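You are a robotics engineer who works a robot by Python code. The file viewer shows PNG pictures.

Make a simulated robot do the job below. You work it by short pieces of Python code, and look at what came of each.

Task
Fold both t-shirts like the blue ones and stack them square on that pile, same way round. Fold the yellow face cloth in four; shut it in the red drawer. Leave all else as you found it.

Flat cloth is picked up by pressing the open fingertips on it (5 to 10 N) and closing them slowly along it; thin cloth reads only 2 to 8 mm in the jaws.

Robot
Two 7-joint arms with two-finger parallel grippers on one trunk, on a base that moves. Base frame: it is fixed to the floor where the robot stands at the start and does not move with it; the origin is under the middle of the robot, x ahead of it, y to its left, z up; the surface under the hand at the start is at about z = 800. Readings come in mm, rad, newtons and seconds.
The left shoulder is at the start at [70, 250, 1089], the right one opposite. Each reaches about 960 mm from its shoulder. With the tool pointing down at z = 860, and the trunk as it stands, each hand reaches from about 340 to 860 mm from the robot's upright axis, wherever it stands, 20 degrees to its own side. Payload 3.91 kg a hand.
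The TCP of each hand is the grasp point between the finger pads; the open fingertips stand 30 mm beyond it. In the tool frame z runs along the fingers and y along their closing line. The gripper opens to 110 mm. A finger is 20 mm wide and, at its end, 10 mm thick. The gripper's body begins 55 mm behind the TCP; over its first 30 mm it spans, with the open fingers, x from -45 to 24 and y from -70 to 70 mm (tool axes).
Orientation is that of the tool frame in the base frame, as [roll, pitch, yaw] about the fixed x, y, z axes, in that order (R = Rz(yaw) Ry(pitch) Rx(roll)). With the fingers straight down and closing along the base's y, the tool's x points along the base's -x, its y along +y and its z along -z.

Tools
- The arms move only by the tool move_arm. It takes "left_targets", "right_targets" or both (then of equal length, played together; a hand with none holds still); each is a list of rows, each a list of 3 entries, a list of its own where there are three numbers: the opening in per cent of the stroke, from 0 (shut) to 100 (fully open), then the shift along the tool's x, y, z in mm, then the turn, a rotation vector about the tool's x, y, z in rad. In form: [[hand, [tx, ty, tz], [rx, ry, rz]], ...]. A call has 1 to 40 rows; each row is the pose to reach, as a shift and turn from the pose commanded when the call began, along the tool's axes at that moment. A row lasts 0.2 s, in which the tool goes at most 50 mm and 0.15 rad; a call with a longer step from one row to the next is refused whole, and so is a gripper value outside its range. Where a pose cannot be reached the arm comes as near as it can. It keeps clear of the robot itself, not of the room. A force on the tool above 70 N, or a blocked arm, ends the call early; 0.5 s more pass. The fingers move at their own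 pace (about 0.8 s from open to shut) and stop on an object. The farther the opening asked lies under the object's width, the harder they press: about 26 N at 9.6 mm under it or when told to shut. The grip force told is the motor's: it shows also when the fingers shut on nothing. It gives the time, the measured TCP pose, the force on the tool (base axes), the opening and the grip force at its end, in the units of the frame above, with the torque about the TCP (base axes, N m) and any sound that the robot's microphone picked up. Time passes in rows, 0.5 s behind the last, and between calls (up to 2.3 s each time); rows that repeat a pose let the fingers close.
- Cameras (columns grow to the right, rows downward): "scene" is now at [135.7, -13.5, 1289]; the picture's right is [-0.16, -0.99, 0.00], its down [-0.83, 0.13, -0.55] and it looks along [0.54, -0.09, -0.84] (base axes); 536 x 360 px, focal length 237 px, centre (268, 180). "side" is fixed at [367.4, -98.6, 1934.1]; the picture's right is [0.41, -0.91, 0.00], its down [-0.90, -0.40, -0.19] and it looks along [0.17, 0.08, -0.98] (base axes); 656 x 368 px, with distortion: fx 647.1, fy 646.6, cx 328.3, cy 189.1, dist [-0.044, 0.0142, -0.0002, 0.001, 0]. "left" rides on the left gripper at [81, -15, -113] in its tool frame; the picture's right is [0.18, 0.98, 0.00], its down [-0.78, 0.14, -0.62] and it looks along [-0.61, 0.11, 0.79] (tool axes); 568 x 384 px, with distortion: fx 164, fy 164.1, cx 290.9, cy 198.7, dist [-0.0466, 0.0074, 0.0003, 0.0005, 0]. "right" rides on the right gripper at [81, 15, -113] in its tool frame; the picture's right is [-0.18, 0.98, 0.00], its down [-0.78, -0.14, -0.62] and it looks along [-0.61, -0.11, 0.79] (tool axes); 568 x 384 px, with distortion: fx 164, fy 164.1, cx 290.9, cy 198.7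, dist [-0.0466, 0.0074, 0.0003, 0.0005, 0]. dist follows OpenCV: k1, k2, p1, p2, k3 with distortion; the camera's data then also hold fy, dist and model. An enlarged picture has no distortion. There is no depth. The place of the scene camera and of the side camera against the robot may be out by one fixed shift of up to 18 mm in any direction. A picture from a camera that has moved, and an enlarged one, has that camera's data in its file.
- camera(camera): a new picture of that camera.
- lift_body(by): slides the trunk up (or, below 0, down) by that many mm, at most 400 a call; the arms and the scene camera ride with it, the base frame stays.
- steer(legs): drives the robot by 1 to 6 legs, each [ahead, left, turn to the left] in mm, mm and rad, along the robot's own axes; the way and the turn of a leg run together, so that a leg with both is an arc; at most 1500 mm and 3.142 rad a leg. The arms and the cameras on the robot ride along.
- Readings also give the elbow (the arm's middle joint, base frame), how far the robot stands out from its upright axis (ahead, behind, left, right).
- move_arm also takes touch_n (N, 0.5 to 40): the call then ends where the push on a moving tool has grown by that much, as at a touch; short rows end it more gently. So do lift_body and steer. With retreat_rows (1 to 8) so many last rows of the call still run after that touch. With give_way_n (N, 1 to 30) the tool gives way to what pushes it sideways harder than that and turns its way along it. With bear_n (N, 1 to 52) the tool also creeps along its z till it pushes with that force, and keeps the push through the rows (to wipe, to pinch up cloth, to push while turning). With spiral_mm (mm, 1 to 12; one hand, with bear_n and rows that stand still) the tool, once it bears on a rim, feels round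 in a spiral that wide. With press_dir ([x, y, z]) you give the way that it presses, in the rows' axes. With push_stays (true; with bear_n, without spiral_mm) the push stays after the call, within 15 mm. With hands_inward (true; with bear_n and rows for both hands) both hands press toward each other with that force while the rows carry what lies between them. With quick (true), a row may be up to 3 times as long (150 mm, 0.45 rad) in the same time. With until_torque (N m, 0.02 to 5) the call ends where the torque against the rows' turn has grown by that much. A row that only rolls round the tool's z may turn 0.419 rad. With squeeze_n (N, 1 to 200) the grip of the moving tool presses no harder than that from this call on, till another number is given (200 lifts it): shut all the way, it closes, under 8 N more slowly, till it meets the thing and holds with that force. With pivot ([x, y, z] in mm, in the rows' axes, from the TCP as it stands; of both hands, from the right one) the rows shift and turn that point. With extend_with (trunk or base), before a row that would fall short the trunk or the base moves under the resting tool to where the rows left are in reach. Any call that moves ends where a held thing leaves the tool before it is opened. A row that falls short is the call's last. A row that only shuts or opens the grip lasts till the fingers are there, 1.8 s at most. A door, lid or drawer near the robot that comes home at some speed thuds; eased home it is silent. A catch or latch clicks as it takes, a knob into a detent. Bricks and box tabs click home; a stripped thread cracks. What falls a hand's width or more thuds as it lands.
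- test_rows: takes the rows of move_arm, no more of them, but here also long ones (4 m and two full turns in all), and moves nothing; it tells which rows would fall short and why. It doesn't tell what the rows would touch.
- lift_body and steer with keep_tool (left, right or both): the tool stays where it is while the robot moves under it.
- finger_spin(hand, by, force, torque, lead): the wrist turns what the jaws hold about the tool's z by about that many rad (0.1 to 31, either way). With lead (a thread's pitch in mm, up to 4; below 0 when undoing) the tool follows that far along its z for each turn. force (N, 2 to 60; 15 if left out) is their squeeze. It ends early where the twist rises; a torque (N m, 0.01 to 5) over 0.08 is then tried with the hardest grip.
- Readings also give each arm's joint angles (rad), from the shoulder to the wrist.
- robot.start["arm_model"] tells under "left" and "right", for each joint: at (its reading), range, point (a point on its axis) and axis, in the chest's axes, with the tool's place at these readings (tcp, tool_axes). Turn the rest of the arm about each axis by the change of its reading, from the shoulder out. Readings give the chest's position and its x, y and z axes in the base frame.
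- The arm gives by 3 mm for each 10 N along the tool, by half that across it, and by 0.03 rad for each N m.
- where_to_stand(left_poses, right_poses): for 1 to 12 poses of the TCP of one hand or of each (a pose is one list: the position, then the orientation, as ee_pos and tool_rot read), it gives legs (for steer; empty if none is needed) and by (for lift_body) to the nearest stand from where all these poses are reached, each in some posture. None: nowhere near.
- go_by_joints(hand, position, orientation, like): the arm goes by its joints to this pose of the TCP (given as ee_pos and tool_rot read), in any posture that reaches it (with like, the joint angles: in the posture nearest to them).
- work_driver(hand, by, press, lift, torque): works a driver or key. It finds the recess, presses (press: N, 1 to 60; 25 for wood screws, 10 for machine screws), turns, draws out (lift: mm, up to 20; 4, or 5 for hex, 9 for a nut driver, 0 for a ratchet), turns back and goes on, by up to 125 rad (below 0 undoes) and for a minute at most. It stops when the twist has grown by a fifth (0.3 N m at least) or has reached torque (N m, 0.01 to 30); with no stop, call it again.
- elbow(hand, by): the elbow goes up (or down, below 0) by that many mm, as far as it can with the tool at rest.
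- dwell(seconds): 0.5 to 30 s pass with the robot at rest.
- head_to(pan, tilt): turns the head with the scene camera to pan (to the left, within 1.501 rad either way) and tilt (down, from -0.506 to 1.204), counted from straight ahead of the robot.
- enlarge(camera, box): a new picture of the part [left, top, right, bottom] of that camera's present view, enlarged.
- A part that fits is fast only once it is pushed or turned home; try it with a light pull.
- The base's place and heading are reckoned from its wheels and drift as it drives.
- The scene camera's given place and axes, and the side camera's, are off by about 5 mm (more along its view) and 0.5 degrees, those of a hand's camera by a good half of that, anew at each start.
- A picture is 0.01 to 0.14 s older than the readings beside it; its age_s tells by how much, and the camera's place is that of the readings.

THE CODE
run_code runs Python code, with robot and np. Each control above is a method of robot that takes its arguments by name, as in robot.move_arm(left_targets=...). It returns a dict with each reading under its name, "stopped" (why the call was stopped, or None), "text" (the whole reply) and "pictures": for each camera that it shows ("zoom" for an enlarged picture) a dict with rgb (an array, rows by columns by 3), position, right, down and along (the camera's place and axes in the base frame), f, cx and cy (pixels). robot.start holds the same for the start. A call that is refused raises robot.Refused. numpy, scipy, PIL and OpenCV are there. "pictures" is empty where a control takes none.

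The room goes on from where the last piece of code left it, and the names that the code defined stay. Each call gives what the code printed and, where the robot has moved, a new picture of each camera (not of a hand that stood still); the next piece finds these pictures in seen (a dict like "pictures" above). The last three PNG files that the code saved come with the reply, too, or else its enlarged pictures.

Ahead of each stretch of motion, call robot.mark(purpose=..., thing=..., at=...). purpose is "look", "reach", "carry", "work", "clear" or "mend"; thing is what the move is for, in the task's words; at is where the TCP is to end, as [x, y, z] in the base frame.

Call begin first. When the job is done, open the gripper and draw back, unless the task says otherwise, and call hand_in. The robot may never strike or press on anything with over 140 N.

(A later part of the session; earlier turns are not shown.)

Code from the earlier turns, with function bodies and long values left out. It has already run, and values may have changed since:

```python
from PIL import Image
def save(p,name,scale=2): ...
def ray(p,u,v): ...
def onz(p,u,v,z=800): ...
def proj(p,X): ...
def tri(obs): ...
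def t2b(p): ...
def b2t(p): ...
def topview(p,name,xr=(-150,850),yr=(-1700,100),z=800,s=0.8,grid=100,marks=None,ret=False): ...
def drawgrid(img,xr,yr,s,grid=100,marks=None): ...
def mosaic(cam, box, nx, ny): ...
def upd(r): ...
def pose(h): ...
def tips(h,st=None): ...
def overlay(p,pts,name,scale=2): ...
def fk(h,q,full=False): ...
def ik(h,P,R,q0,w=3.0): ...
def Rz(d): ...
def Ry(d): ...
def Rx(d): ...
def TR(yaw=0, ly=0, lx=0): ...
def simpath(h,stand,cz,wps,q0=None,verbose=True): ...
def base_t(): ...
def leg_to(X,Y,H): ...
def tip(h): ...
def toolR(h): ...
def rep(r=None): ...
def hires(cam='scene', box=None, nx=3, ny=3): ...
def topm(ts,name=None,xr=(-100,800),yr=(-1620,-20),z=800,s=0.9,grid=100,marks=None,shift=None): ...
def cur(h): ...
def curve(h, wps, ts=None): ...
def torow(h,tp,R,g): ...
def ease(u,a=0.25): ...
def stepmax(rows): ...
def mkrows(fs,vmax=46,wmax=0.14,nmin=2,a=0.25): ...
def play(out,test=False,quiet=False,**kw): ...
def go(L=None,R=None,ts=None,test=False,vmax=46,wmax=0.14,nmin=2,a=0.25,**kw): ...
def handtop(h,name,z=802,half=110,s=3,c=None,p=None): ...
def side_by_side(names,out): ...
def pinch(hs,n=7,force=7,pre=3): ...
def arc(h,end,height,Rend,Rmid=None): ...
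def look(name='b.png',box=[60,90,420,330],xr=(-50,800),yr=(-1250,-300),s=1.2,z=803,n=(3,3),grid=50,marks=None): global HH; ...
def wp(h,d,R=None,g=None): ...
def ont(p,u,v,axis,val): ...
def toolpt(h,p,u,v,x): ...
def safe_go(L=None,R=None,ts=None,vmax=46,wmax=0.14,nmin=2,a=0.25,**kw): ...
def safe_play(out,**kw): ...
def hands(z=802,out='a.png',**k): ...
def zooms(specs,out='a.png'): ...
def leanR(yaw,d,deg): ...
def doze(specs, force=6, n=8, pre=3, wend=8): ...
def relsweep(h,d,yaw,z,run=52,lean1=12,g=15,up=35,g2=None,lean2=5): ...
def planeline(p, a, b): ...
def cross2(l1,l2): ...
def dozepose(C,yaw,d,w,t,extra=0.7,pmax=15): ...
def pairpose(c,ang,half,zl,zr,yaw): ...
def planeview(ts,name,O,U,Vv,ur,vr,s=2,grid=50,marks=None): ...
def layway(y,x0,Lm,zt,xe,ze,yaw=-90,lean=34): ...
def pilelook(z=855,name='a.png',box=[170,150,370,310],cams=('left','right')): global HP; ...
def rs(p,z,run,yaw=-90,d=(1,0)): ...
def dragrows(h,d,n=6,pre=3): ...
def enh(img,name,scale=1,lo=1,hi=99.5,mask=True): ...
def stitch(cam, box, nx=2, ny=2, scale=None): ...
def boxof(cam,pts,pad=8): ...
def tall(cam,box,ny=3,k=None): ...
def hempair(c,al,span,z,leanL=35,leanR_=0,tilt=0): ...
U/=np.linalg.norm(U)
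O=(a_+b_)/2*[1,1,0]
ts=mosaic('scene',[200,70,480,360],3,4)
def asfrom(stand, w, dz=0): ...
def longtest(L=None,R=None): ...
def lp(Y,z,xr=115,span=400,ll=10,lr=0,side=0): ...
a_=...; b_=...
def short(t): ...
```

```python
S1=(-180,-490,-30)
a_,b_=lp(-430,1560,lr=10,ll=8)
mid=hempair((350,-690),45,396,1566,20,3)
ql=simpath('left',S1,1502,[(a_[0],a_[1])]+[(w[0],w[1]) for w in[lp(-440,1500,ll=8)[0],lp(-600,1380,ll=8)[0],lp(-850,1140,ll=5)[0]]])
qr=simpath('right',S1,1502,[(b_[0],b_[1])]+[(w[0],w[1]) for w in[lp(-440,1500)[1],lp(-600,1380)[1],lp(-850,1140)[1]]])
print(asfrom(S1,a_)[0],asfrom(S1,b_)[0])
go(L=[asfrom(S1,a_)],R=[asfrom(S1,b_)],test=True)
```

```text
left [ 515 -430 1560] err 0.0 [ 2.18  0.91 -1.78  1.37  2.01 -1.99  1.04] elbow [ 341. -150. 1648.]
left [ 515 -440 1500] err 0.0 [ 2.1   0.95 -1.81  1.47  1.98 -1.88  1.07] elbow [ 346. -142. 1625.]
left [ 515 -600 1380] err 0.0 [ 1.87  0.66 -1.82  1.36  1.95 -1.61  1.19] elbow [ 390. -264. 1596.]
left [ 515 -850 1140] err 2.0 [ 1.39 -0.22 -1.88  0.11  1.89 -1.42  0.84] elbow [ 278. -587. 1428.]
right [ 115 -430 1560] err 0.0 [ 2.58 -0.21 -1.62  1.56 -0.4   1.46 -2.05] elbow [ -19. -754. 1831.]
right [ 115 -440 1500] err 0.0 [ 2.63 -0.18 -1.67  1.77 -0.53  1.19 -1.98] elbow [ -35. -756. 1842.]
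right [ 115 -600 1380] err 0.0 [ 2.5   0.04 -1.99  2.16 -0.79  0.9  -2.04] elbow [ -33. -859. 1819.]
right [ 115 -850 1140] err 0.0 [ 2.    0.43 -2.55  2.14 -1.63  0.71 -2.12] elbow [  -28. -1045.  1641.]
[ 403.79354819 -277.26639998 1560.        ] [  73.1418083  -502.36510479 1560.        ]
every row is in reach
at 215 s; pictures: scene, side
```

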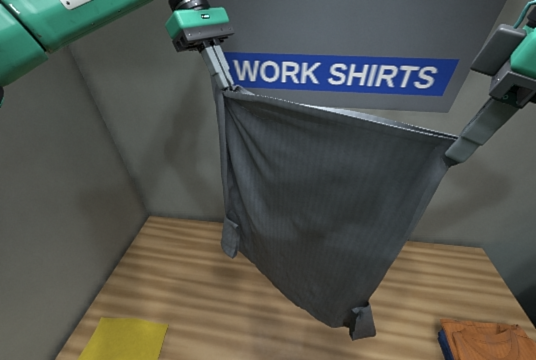

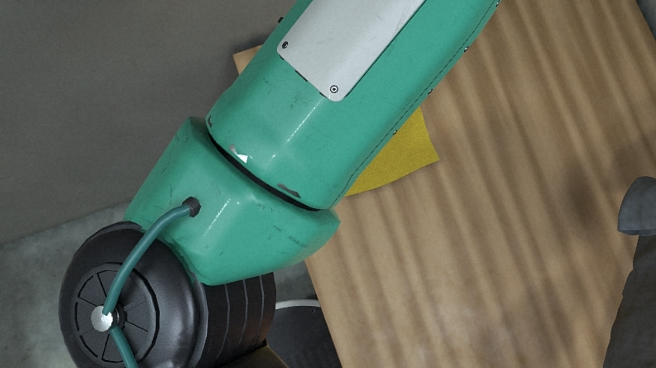

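```python
robot.mark(purpose="work", thing="grey t-shirt, lay it out flat, back up", at=t2b([515,-1125,850]).tolist())
rep(robot.steer(legs=[leg_to(*S1)]))
a_,b_=lp(-420,1555,xr=112,span=402,lr=10,ll=8)
m=hempair((262,-600),18,396,1565,18,0)
fl=curve('left',[m[0],a_],[0.5,1]); fr=curve('right',[m[1],b_],[0.5,1]); print([round(np.linalg.norm(fl(s)[0]-fr(s)[0])) for s in np.linspace(0,1,9)])
r=safe_go(L=[m[0],a_],R=[m[1],b_],ts=[0.5,1],nmin=18,a=0.4)
upd(robot.head_to(pan=0.35,tilt=0.95))
```

```text
left tip [ 425.1 -711.1 1571.5] z [-0.46 -0.2  -0.87] w 3.8 gf 26.4 F [-0.4 -0.2  0.3] q [ 1.97  0.44 -1.58  1.09  2.36 -1.82  1.77] el [ 377. -343. 1648.]
right tip [  64.2 -869.6 1569.7] z [ 0.16  0.07 -0.98] w 3.4 gf 3.5 F [ 0.4  0.1 -0.7] q [ 2.41  0.96 -1.67  2.1  -0.9   1.65 -2.88] el [ -261. -1096.  1683.]
base [-177.8 -487.2  -30. ] chest z 1502.0 t 217.2
[394, 396, 397, 397, 396, 395, 395, 397, 402]
["left joints allow a turn about the tool's z of: [4.014, -2.094]", "right joints allow a turn about the tool's z of: [5.411, -1.396]"]
left tip [ 513.4 -422.2 1555.2] z [-0.14  0.   -0.99] w 3.8 gf 25.9 F [-0.8 -0.4  0.3] q [ 2.27  0.93 -1.91  1.42  2.06 -1.94  1.04] el [ 332. -137. 1662.]
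right tip [ 111.5 -422.  1554.7] z [-0.17  0.   -0.99] w 3.4 gf 3.4 F [ 0.4  0.  -0.9] q [ 2.58 -0.21 -1.59  1.59 -0.41  1.44 -2.02] el [ -16. -752. 1832.]
base [-177.8 -487.2  -30. ] chest z 1502.9 t 222.5
at 224 s; pictures: scene, right, left, side
```

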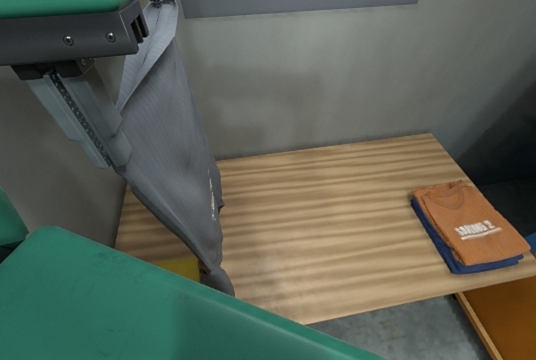

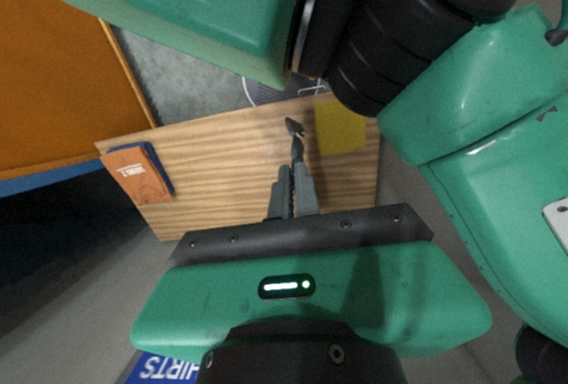

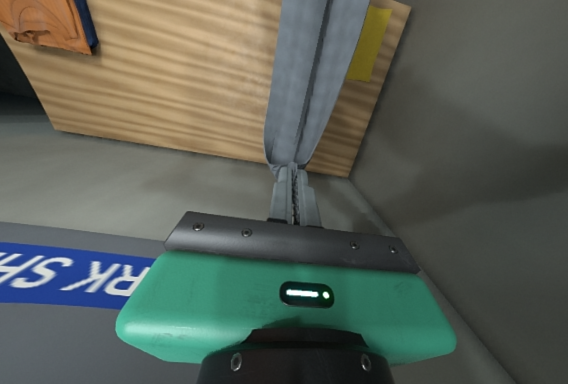

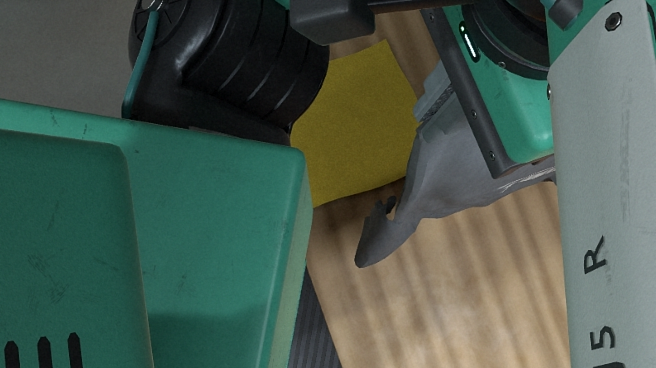

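```python
P=[lp(Y,z,xr=112,span=403,ll=l,lr=lr_) for Y,z,l,lr_ in[(-440,1492,8,10),(-550,1415,8,8),(-710,1280,6,5),(-825,1165,3,3)]]
r=safe_go(L=[p[0] for p in P],R=[p[1] for p in P],nmin=18,a=0.15)
enh(robot.enlarge(camera='scene',box=[150,120,450,340])['pictures']['zoom']['rgb'],'a.png',2.2)
enh(robot.enlarge(camera='side',box=[300,130,656,368])['pictures']['zoom']['rgb'],'b.png',2);
```

```text
["left joints allow a turn about the tool's z of: [4.014, -1.92]", "right joints allow a turn about the tool's z of: [5.061, -0.873]"]
left tip [ 515.3 -825.5 1166.5] z [-0.05  0.   -1.  ] w 3.8 gf 25.6 F [-0.5 -0.4  0.3] q [ 1.55  0.04 -1.99  0.69  1.94 -1.31  1.12] el [ 352. -507. 1487.]
right tip [ 110.6 -824.8 1165.6] z [-0.06 -0.   -1.  ] w 3.4 gf 3.0 F [ 0.5  0.1 -0.5] q [ 1.91  0.52 -2.32  2.19 -1.61  0.97 -2.11] el [  -46. -1071.  1607.]
base [-177.8 -487.2  -30. ] chest z 1502.6 t 228.8
at 230 s; pictures: scene, right, left, side, a.png, b.png
```

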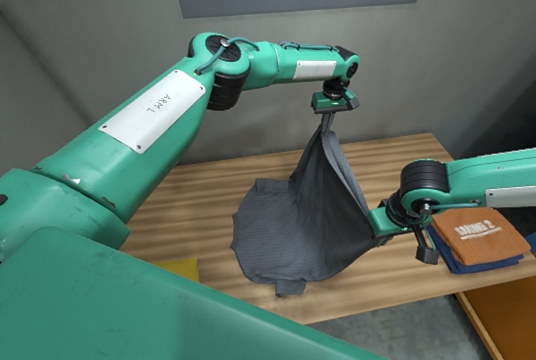

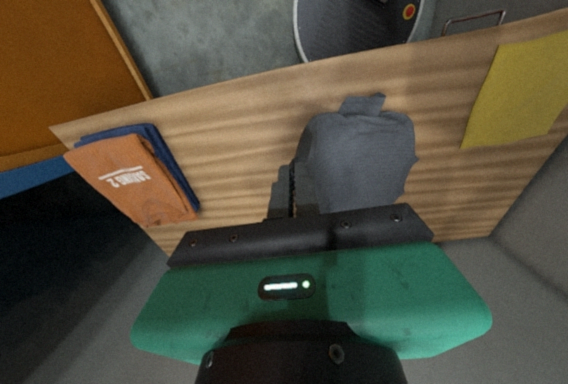

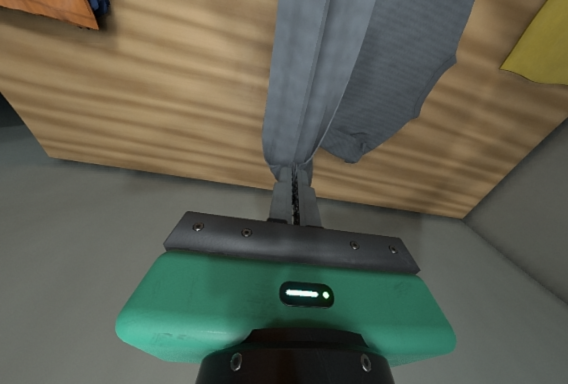

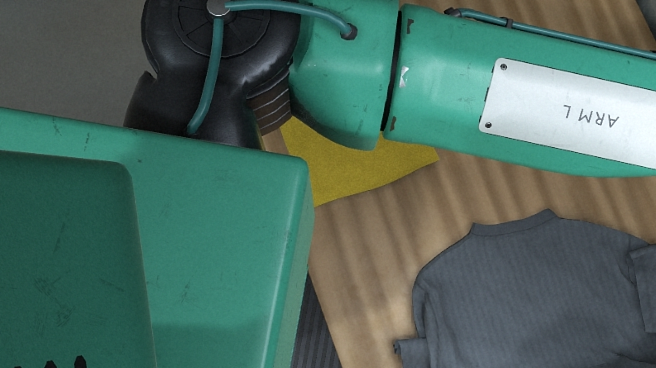

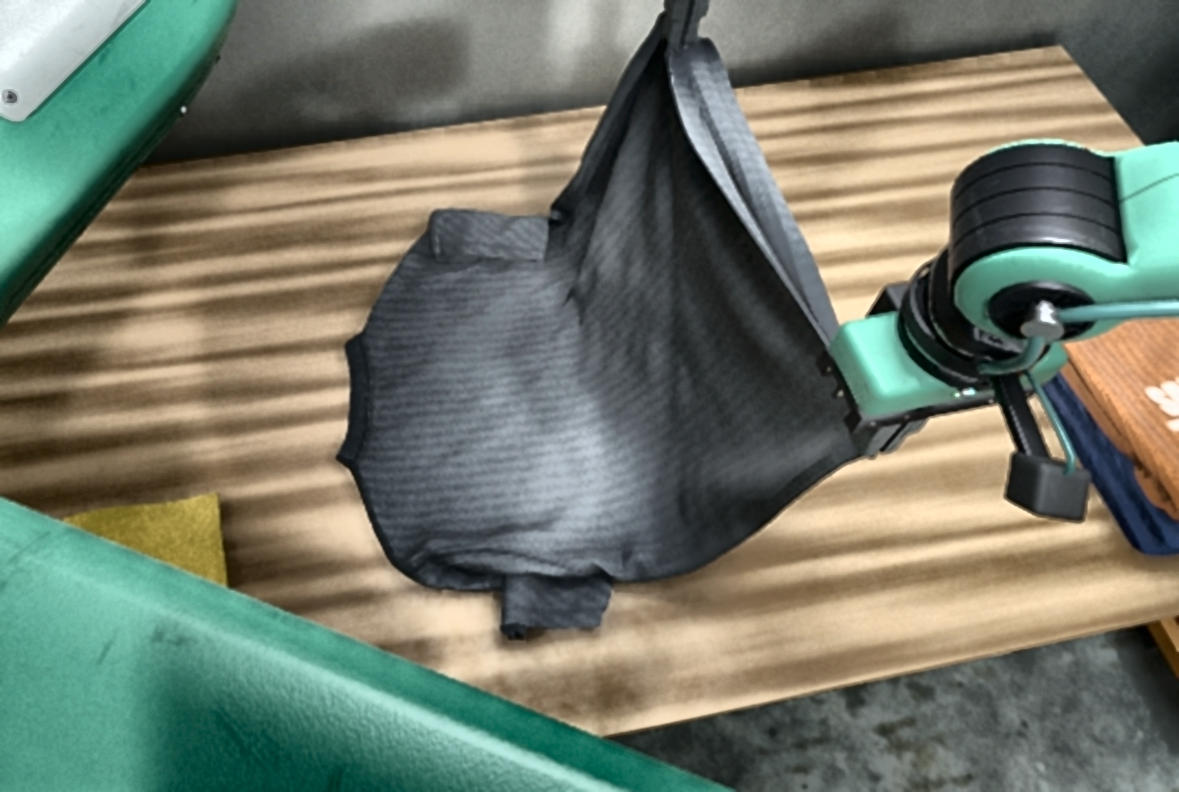

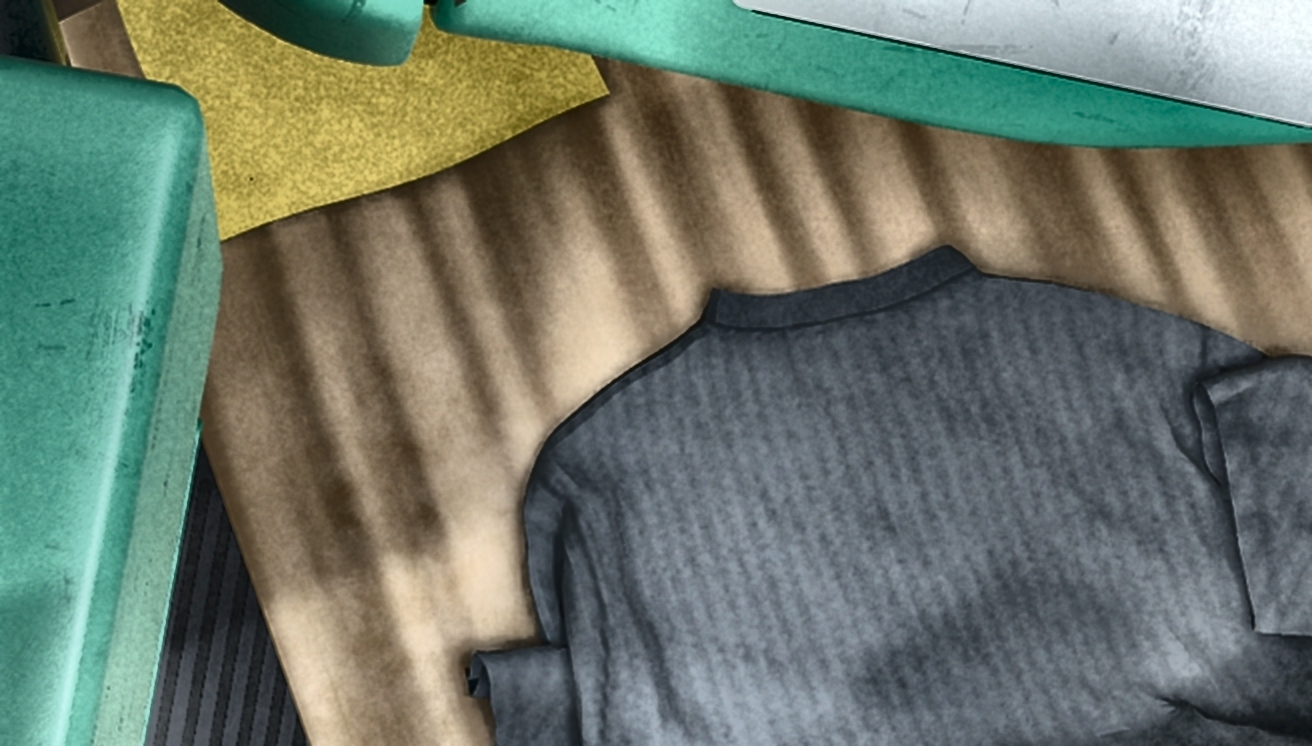

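```python
rep(robot.steer(legs=[leg_to(-150,-850,-30)],keep_tool='both'))
rep(robot.lift_body(by=-215,keep_tool='both'))
_=look(xr=(-20,760),s=1.3,box=[100,90,460,330])
```

```text
['cut short: leg 1']
left tip [ 512.6 -823.5 1166.2] z [-0.05  0.   -1.  ] w 3.6 gf 25.4 F [-0.8 -0.4  0.3] q [ 1.74  0.72 -2.12  1.58  1.75 -1.15  1.31] el [ 418. -501. 1544.]
right tip [ 109.1 -820.9 1165.9] z [-0.06 -0.   -1.  ] w 3.4 gf 2.8 F [ 0.3  0.  -0.4] q [ 1.77 -0.1  -2.05  2.15 -1.61  1.04 -1.46] el [  139. -1140.  1573.]
base [-164.6 -738.6  -30.4] chest z 1502.7 t 235.8
left tip [ 512.  -823.5 1166.9] z [-0.06 -0.   -1.  ] w 3.6 gf 26.3 F [-0.6 -0.2 -0.1] q [ 2.04  0.76 -2.    1.59  1.96 -1.49  1.27] el [ 394. -475. 1419.]
right tip [ 108.7 -821.2 1166.7] z [-0.06  0.   -1.  ] w 3.4 gf 3.2 F [ 0.6  0.  -0.3] q [ 2.06  0.07 -1.6   2.17 -1.1   1.31 -1.64] el [   75. -1178.  1476.]
base [-164.6 -738.6  -30.4] chest z 1288.7 t 239.8
at 240 s; pictures: scene, right, left, side, b.png
```

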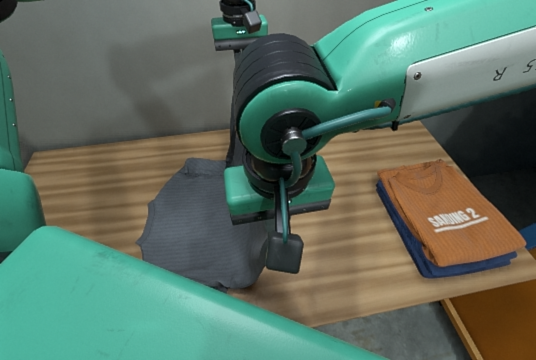

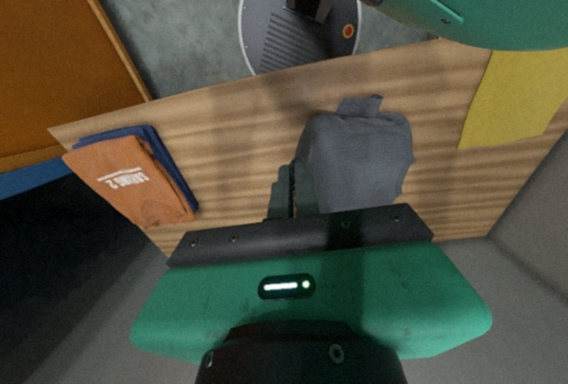

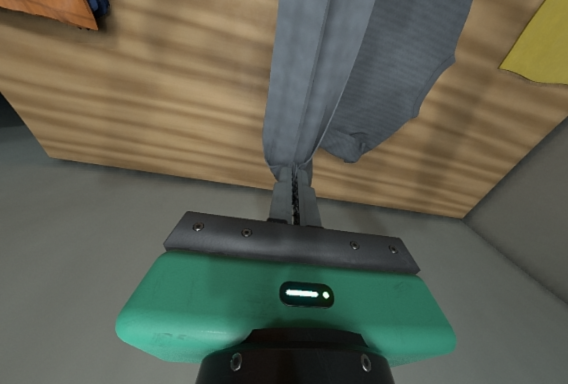

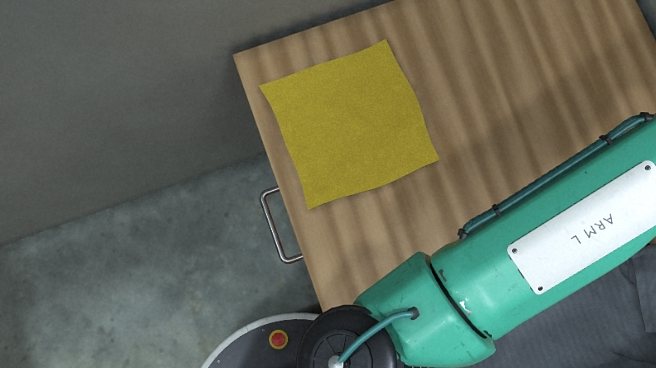

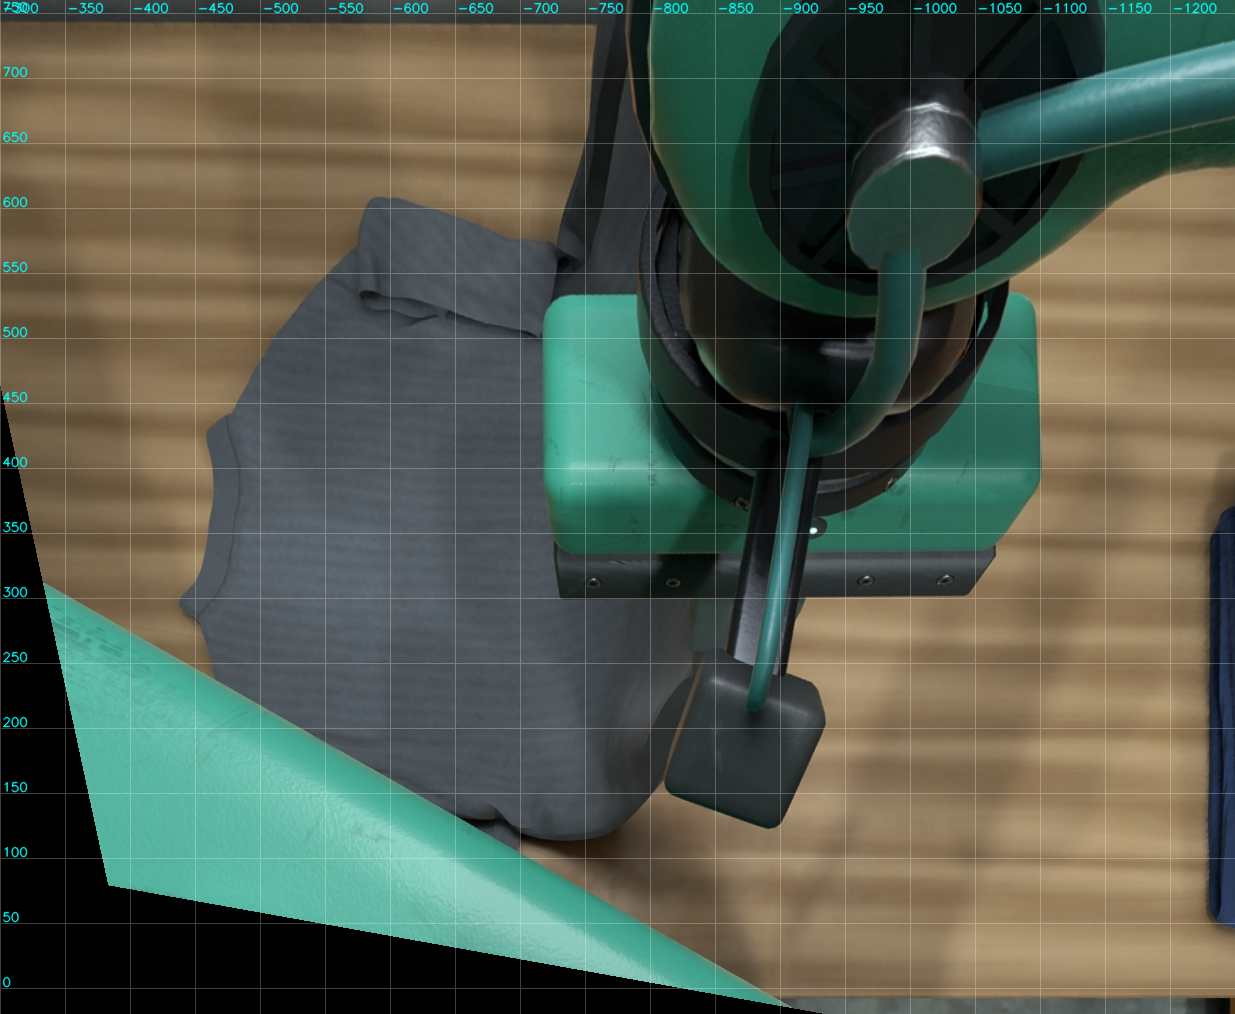

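```python
rep(robot.steer(legs=[leg_to(-160,-845,-30.4)]))
L=[([518,-1030,1010],TR(0,3,8),0),([521,-1095,895],TR(0,0,13),0),([523,-1125,818],TR(0,0,15),0)]
R_=[([113,-1035,1010],TR(0,2,8),0),([114,-1102,895],TR(0,0,13),0),([115,-1133,814],TR(0,0,15),0)]
r=safe_go(L=L,R=R_,nmin=13,a=0.2)
def lookg(name='b.png',xr=(-20,760),yr=(-1250,-350),s=1.3,box=[100,90,460,340],z=803,n=(3,3),marks=None):
    global HH
    HH=hires('scene',box,*n); img=topm(HH,None,xr=xr,yr=yr,s=s,z=z)
    Image.fromarray(drawgrid(enh(img,None),xr,yr,s,50,marks)).save(name)
lookg()
zooms([('left',[150,60,440,256]),('right',[150,60,440,256])])
```

```text
left tip [ 517.4 -929.5 1166.9] z [-0.05  0.   -1.  ] w 3.6 gf 25.6 F [-0.5 -0.1  0. ] q [ 2.04  0.76 -2.    1.6   1.95 -1.49  1.27] el [ 400. -581. 1419.]
right tip [ 114.3 -927.3 1166. ] z [-0.06  0.   -1.  ] w 3.4 gf 3.3 F [ 0.7  0.3 -0.3] q [ 2.06  0.06 -1.6   2.17 -1.11  1.31 -1.64] el [   82. -1284.  1475.]
base [-156.6 -851.3  -30.4] chest z 1288.9 t 242.0
["left joints allow a turn about the tool's z of: [4.014, -1.92]", "right joints allow a turn about the tool's z of: [5.411, -1.047]"]
left tip [  522.  -1126.6   818. ] z [ 0.    0.26 -0.97] w 3.6 gf 25.7 F [-0.4 -0.1  1.4] q [ 1.36 -0.04 -2.14  0.55  1.82 -1.33  1.13] el [ 348. -892. 1194.]
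right tip [  114.6 -1134.1   813.3] z [-0.    0.27 -0.96] w 3.4 gf 3.9 F [-0.2  0.7  1.4] q [ 1.41  0.63 -2.18  2.05 -1.9   0.81 -2.17] el [  -53. -1458.  1224.]
base [-156.6 -851.   -30.4] chest z 1289.0 t 245.5
at 246 s; pictures: scene, right, left, side, b.png, a.png
```

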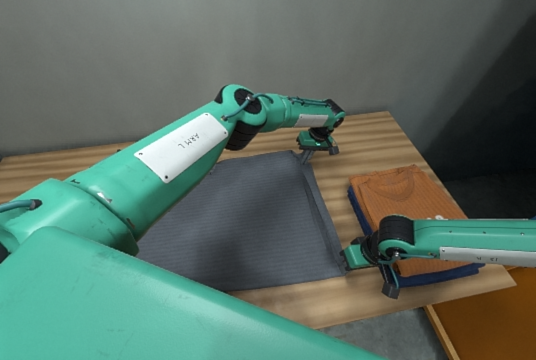

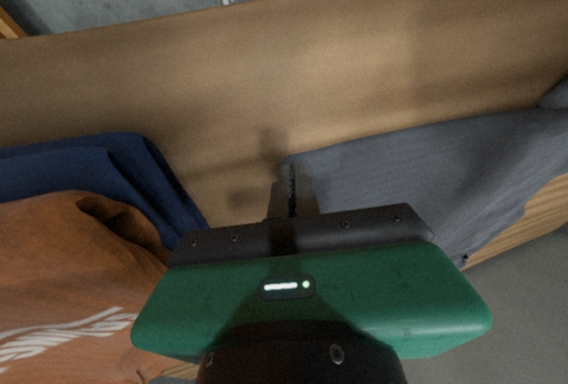

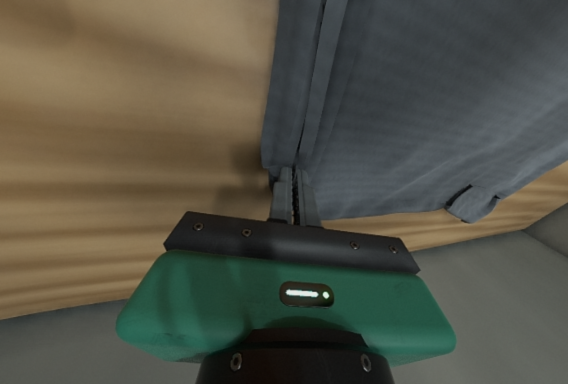

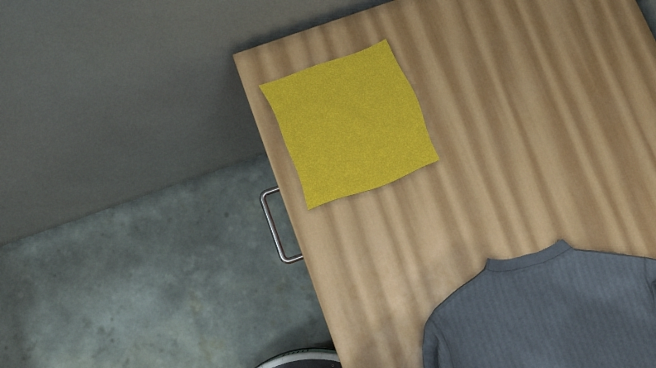

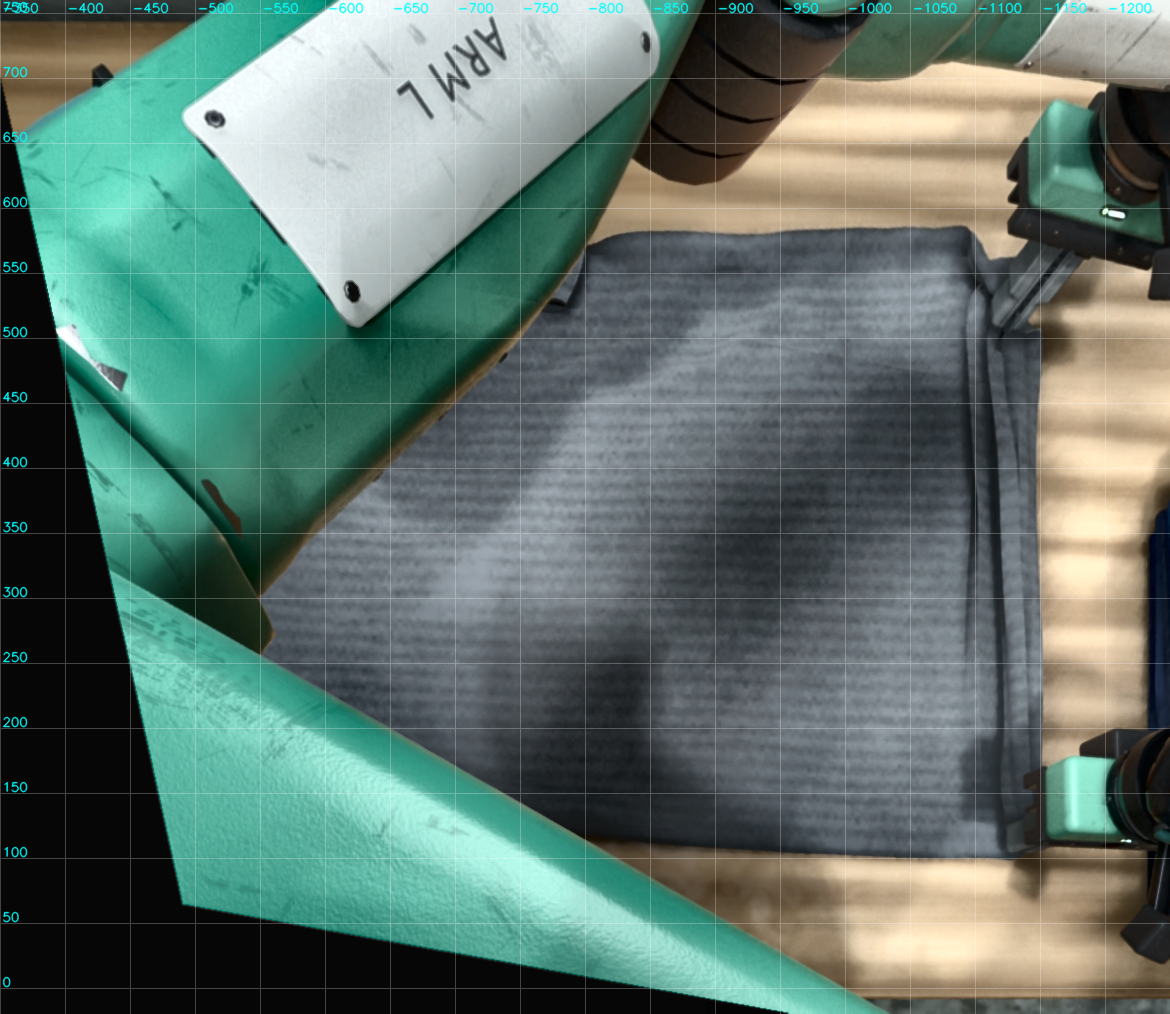

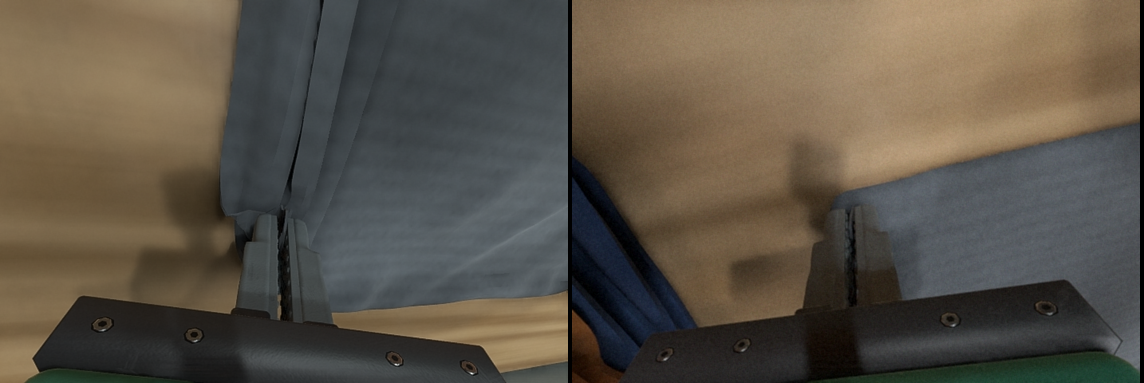

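```python
robot.mark(purpose="clear", thing="grey t-shirt", at=t2b([450,-900,1000]).tolist())
L=[([522,-1128,816],TR(0,0,13),18),([523,-1140,810],TR(0,0,8),18),([524,-1168,810],TR(0,0,5),18),([520,-1168,870],TR(0,0,0),25),([500,-980,1020],TR(-50),35)]
R_=[([115,-1136,812],TR(0,0,13),16),([115,-1146,808],TR(0,0,8),16),([115,-1168,808],TR(0,0,5),16),([120,-1165,890],TR(0,0,0),25),([130,-1260,1020],TR(-60),35)]
r=safe_go(L=L,R=R_,ts=[0.16,0.27,0.42,0.6,1],nmin=20,a=0.08)
robot.mark(purpose="reach", thing="grey t-shirt, sleeves", at=t2b([450,-620,1020]).tolist())
rep(robot.steer(legs=[leg_to(-200,-880,0)]))
upd(robot.head_to(pan=0.0,tilt=0.95))
lookg(box=[90,110,450,340])
```

```text
["left joints allow a turn about the tool's z of: [3.491, -2.618]", "right joints allow a turn about the tool's z of: [4.189, -1.571]"]
left tip [ 501.7 -981.3 1019.9] z [ 0. -0. -1.] w 38.0 gf 0.2 F [-0.4 -0.2  0.5] q [ 1.81  0.65 -2.04  1.61  1.75 -1.24  0.55] el [ 424. -633. 1358.]
right tip [  130.6 -1258.4  1020.5] z [ 0.   -0.01 -1.  ] w 38.2 gf 0.0 F [-0.   0.1  0. ] q [ 1.81  0.87 -2.    2.21 -1.6   1.29 -1.32] el [ -142. -1489.  1346.]
base [-156.6 -851.   -30.4] chest z 1288.8 t 251.2
left tip [ 437.6 -664.4 1019.3] z [-0. -0. -1.] w 38.0 gf 0.0 F [ 0.  -0.1  0.7] q [ 1.81  0.65 -2.04  1.61  1.75 -1.24  0.55] el [ 196. -402. 1358.]
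right tip [  254.4 -1089.1  1020.5] z [ 0.01 -0.   -1.  ] w 38.2 gf 0.0 F [0.1 0.4 0. ] q [ 1.81  0.87 -2.    2.21 -1.6   1.29 -1.32] el [  132. -1424.  1346.]
base [-1.992e+02 -8.757e+02 -5.000e-01] chest z 1288.9 t 253.1
at 254 s; pictures: scene, right, left, side, b.png
```

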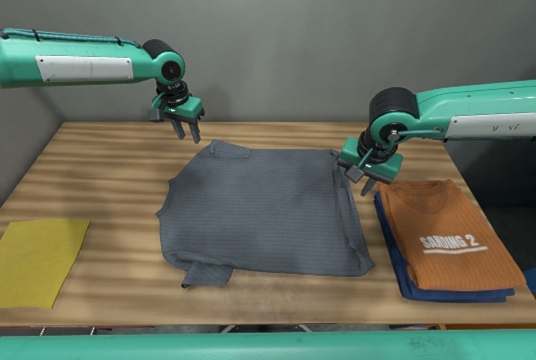

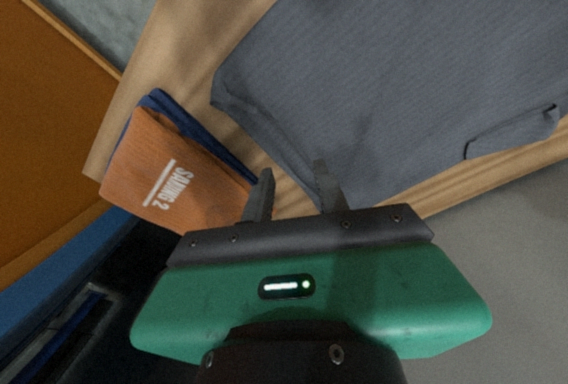

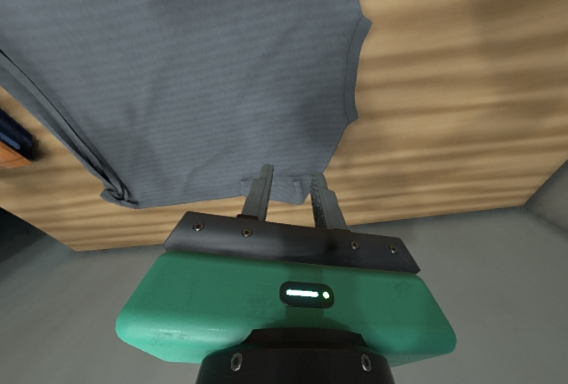

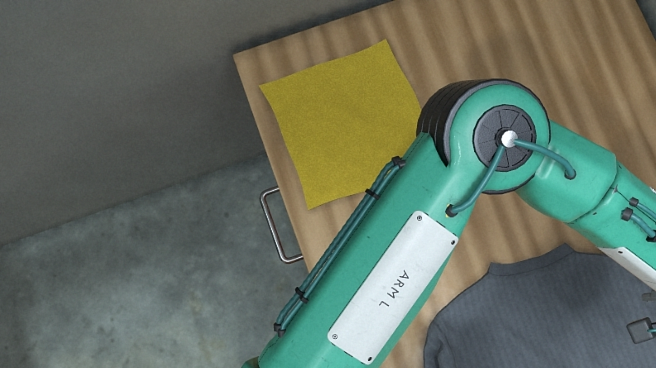

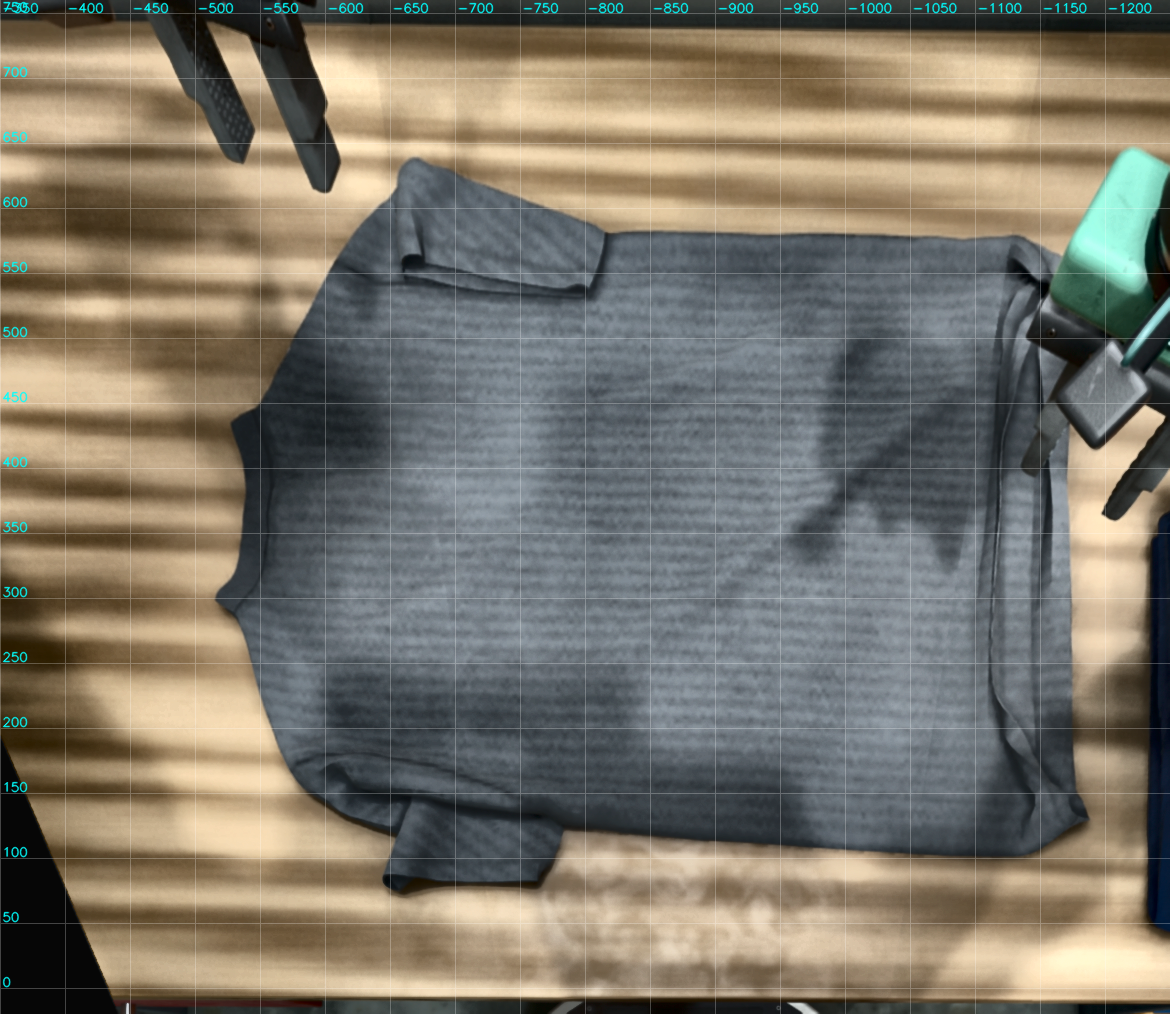

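```python
def zoomat(cam,pts,pad=4):
    return robot.enlarge(camera=cam,box=[float(x) for x in boxof(cam,pts,pad)])['pictures']['zoom']
def grid2(ims,name,cols=2):
    H=max(i.shape[0] for i in ims);W=max(i.shape[1] for i in ims)
    ims=[np.pad(i,((0,H-i.shape[0]+4),(0,W-i.shape[1]+4),(0,0))) for i in ims]
    while len(ims)%cols: ims.append(np.zeros_like(ims[0]))
    Image.fromarray(np.vstack([np.hstack(ims[i:i+cols]) for i in range(0,len(ims),cols)])).save(name)
ns=[[60,-640,800],[200,-570,800],[130,-800,800]]; fsl=[[520,-620,800],[650,-660,800],[540,-830,800]]
hn=[[90,-1100,800],[260,-1190,800],[90,-1200,800]]; hf=[[440,-1100,800],[600,-1190,800],[600,-1090,800]]
grid2([enh(zoomat(c,p)['rgb'],None,1.3) for c,p in[('scene',ns),('scene',fsl),('right',hn),('left',hf)]],'a.png')
grid2([enh(zoomat(c,p)['rgb'],None,1.3) for c,p in[('scene',hn),('scene',hf),('right',fsl),('left',fsl)]],'b.png')
```

```text
at 254 s; pictures: a.png, b.png
```

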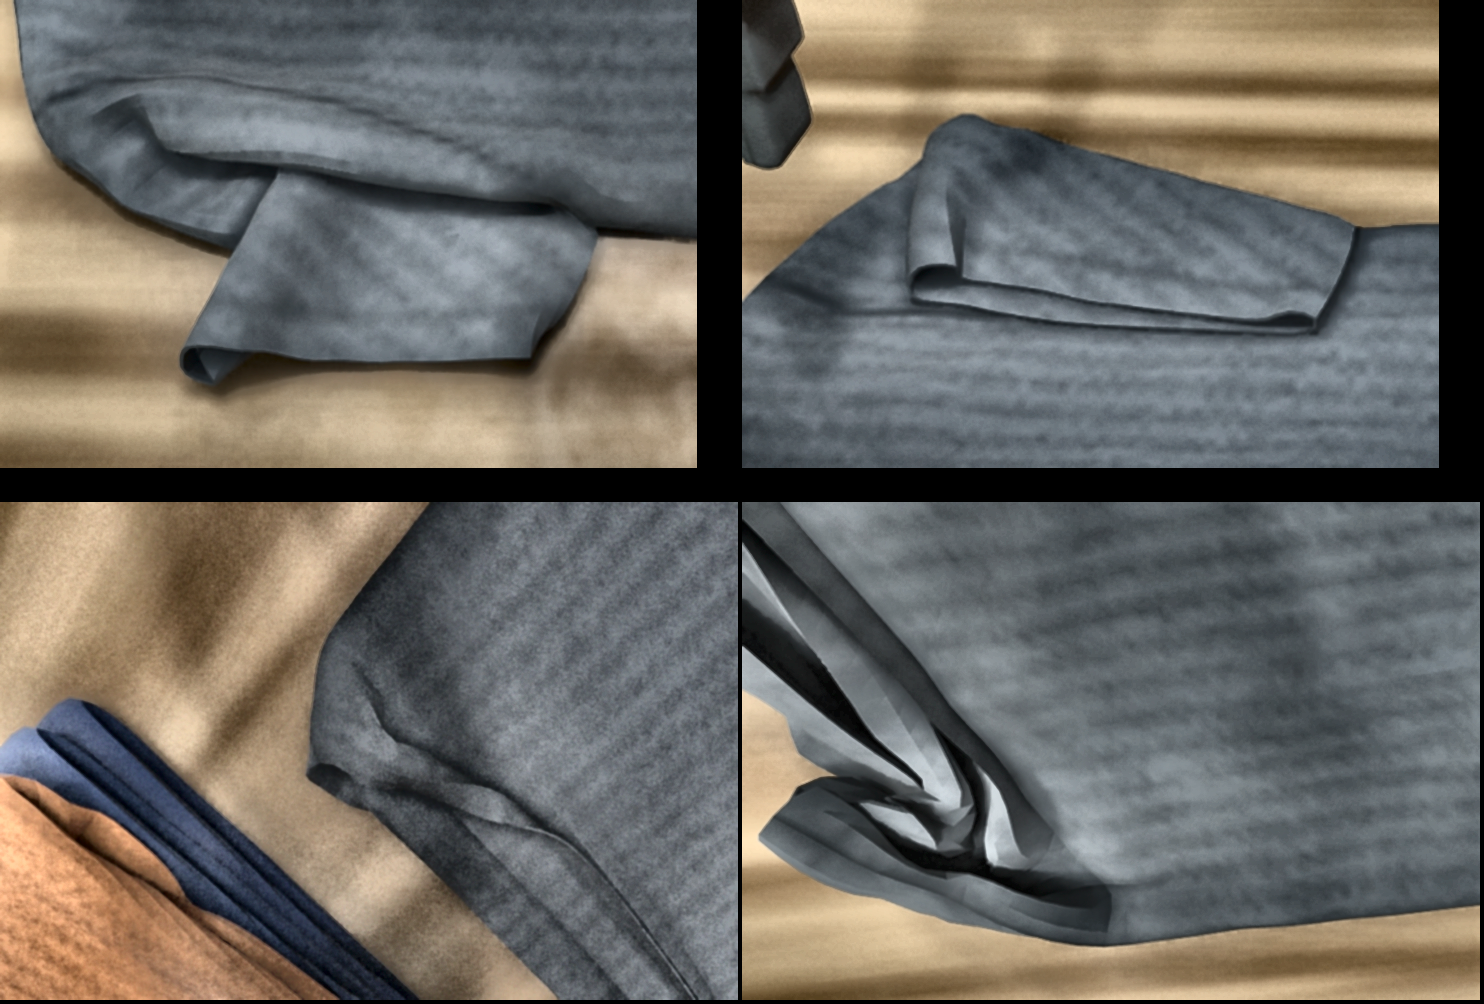

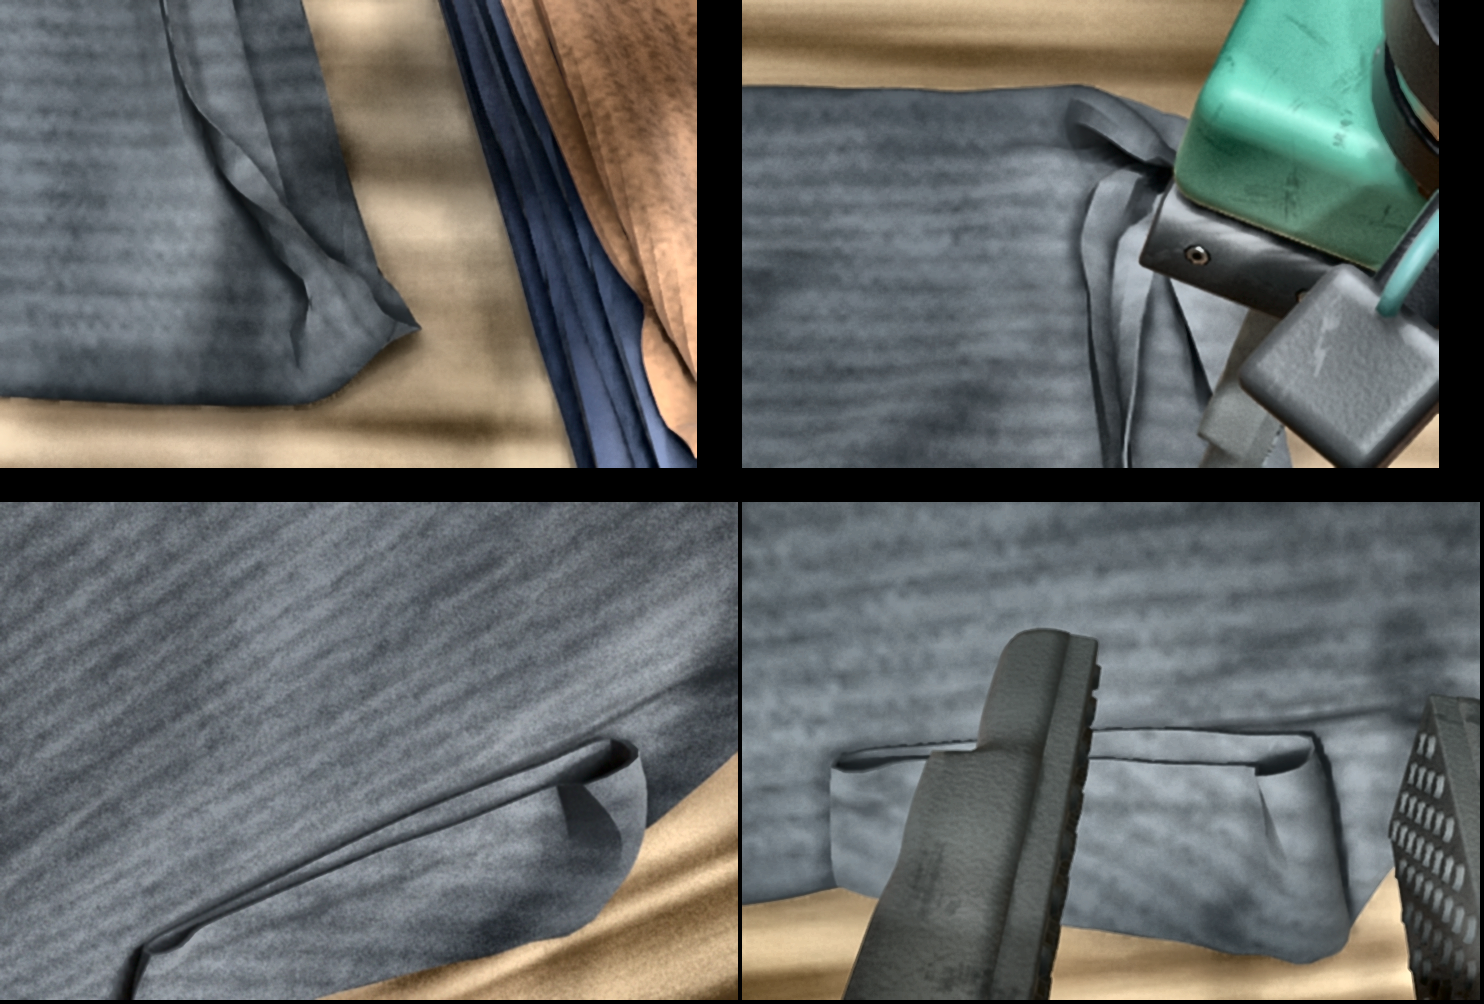

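```python
robot.mark(purpose="work", thing="grey t-shirt, smooth the hem", at=t2b([455,-1190,836]).tolist())
R_=[([440,-1085,850],TR(-88),100),([450,-1092,806.5],TR(-90),100),([453,-1140,806],TR(-90),100),([456,-1186,806.5],TR(-90),100),([440,-1180,850],TR(-90),100)]
r=safe_go(R=R_,ts=[0.38,0.52,0.68,0.85,1],nmin=20,a=0.08)
lookg(box=[90,110,450,340])
grid2([enh(zoomat(c,p)['rgb'],None,1.3) for c,p in[('scene',hn),('left',hf),('right',[[330,-1100,800],[600,-1200,800],[330,-1200,800]]),('left',[[200,-1100,800],[600,-1200,800],[200,-1200,800]])]],'a.png')
```

```text
["right joints allow a turn about the tool's z of: [3.84, -2.094]"]
left tip [ 437.2 -665.3 1019.4] z [-0. -0. -1.] w 38.0 gf 0.0 F [ 0.  -0.4  0.6] q [ 1.81  0.65 -2.04  1.61  1.75 -1.24  0.55] el [ 196. -402. 1358.]
right tip [  440.9 -1180.3   850.2] z [-0.  0. -1.] w 107.5 gf 0.2 F [-0.1  0.2 -0.2] q [ 1.48  0.71 -2.02  1.43 -1.57  1.06 -0.85] el [  180. -1378.  1253.]
base [-1.991e+02 -8.757e+02 -6.000e-01] chest z 1288.4 t 259.0
at 259 s; pictures: scene, right, side, b.png, a.png
```

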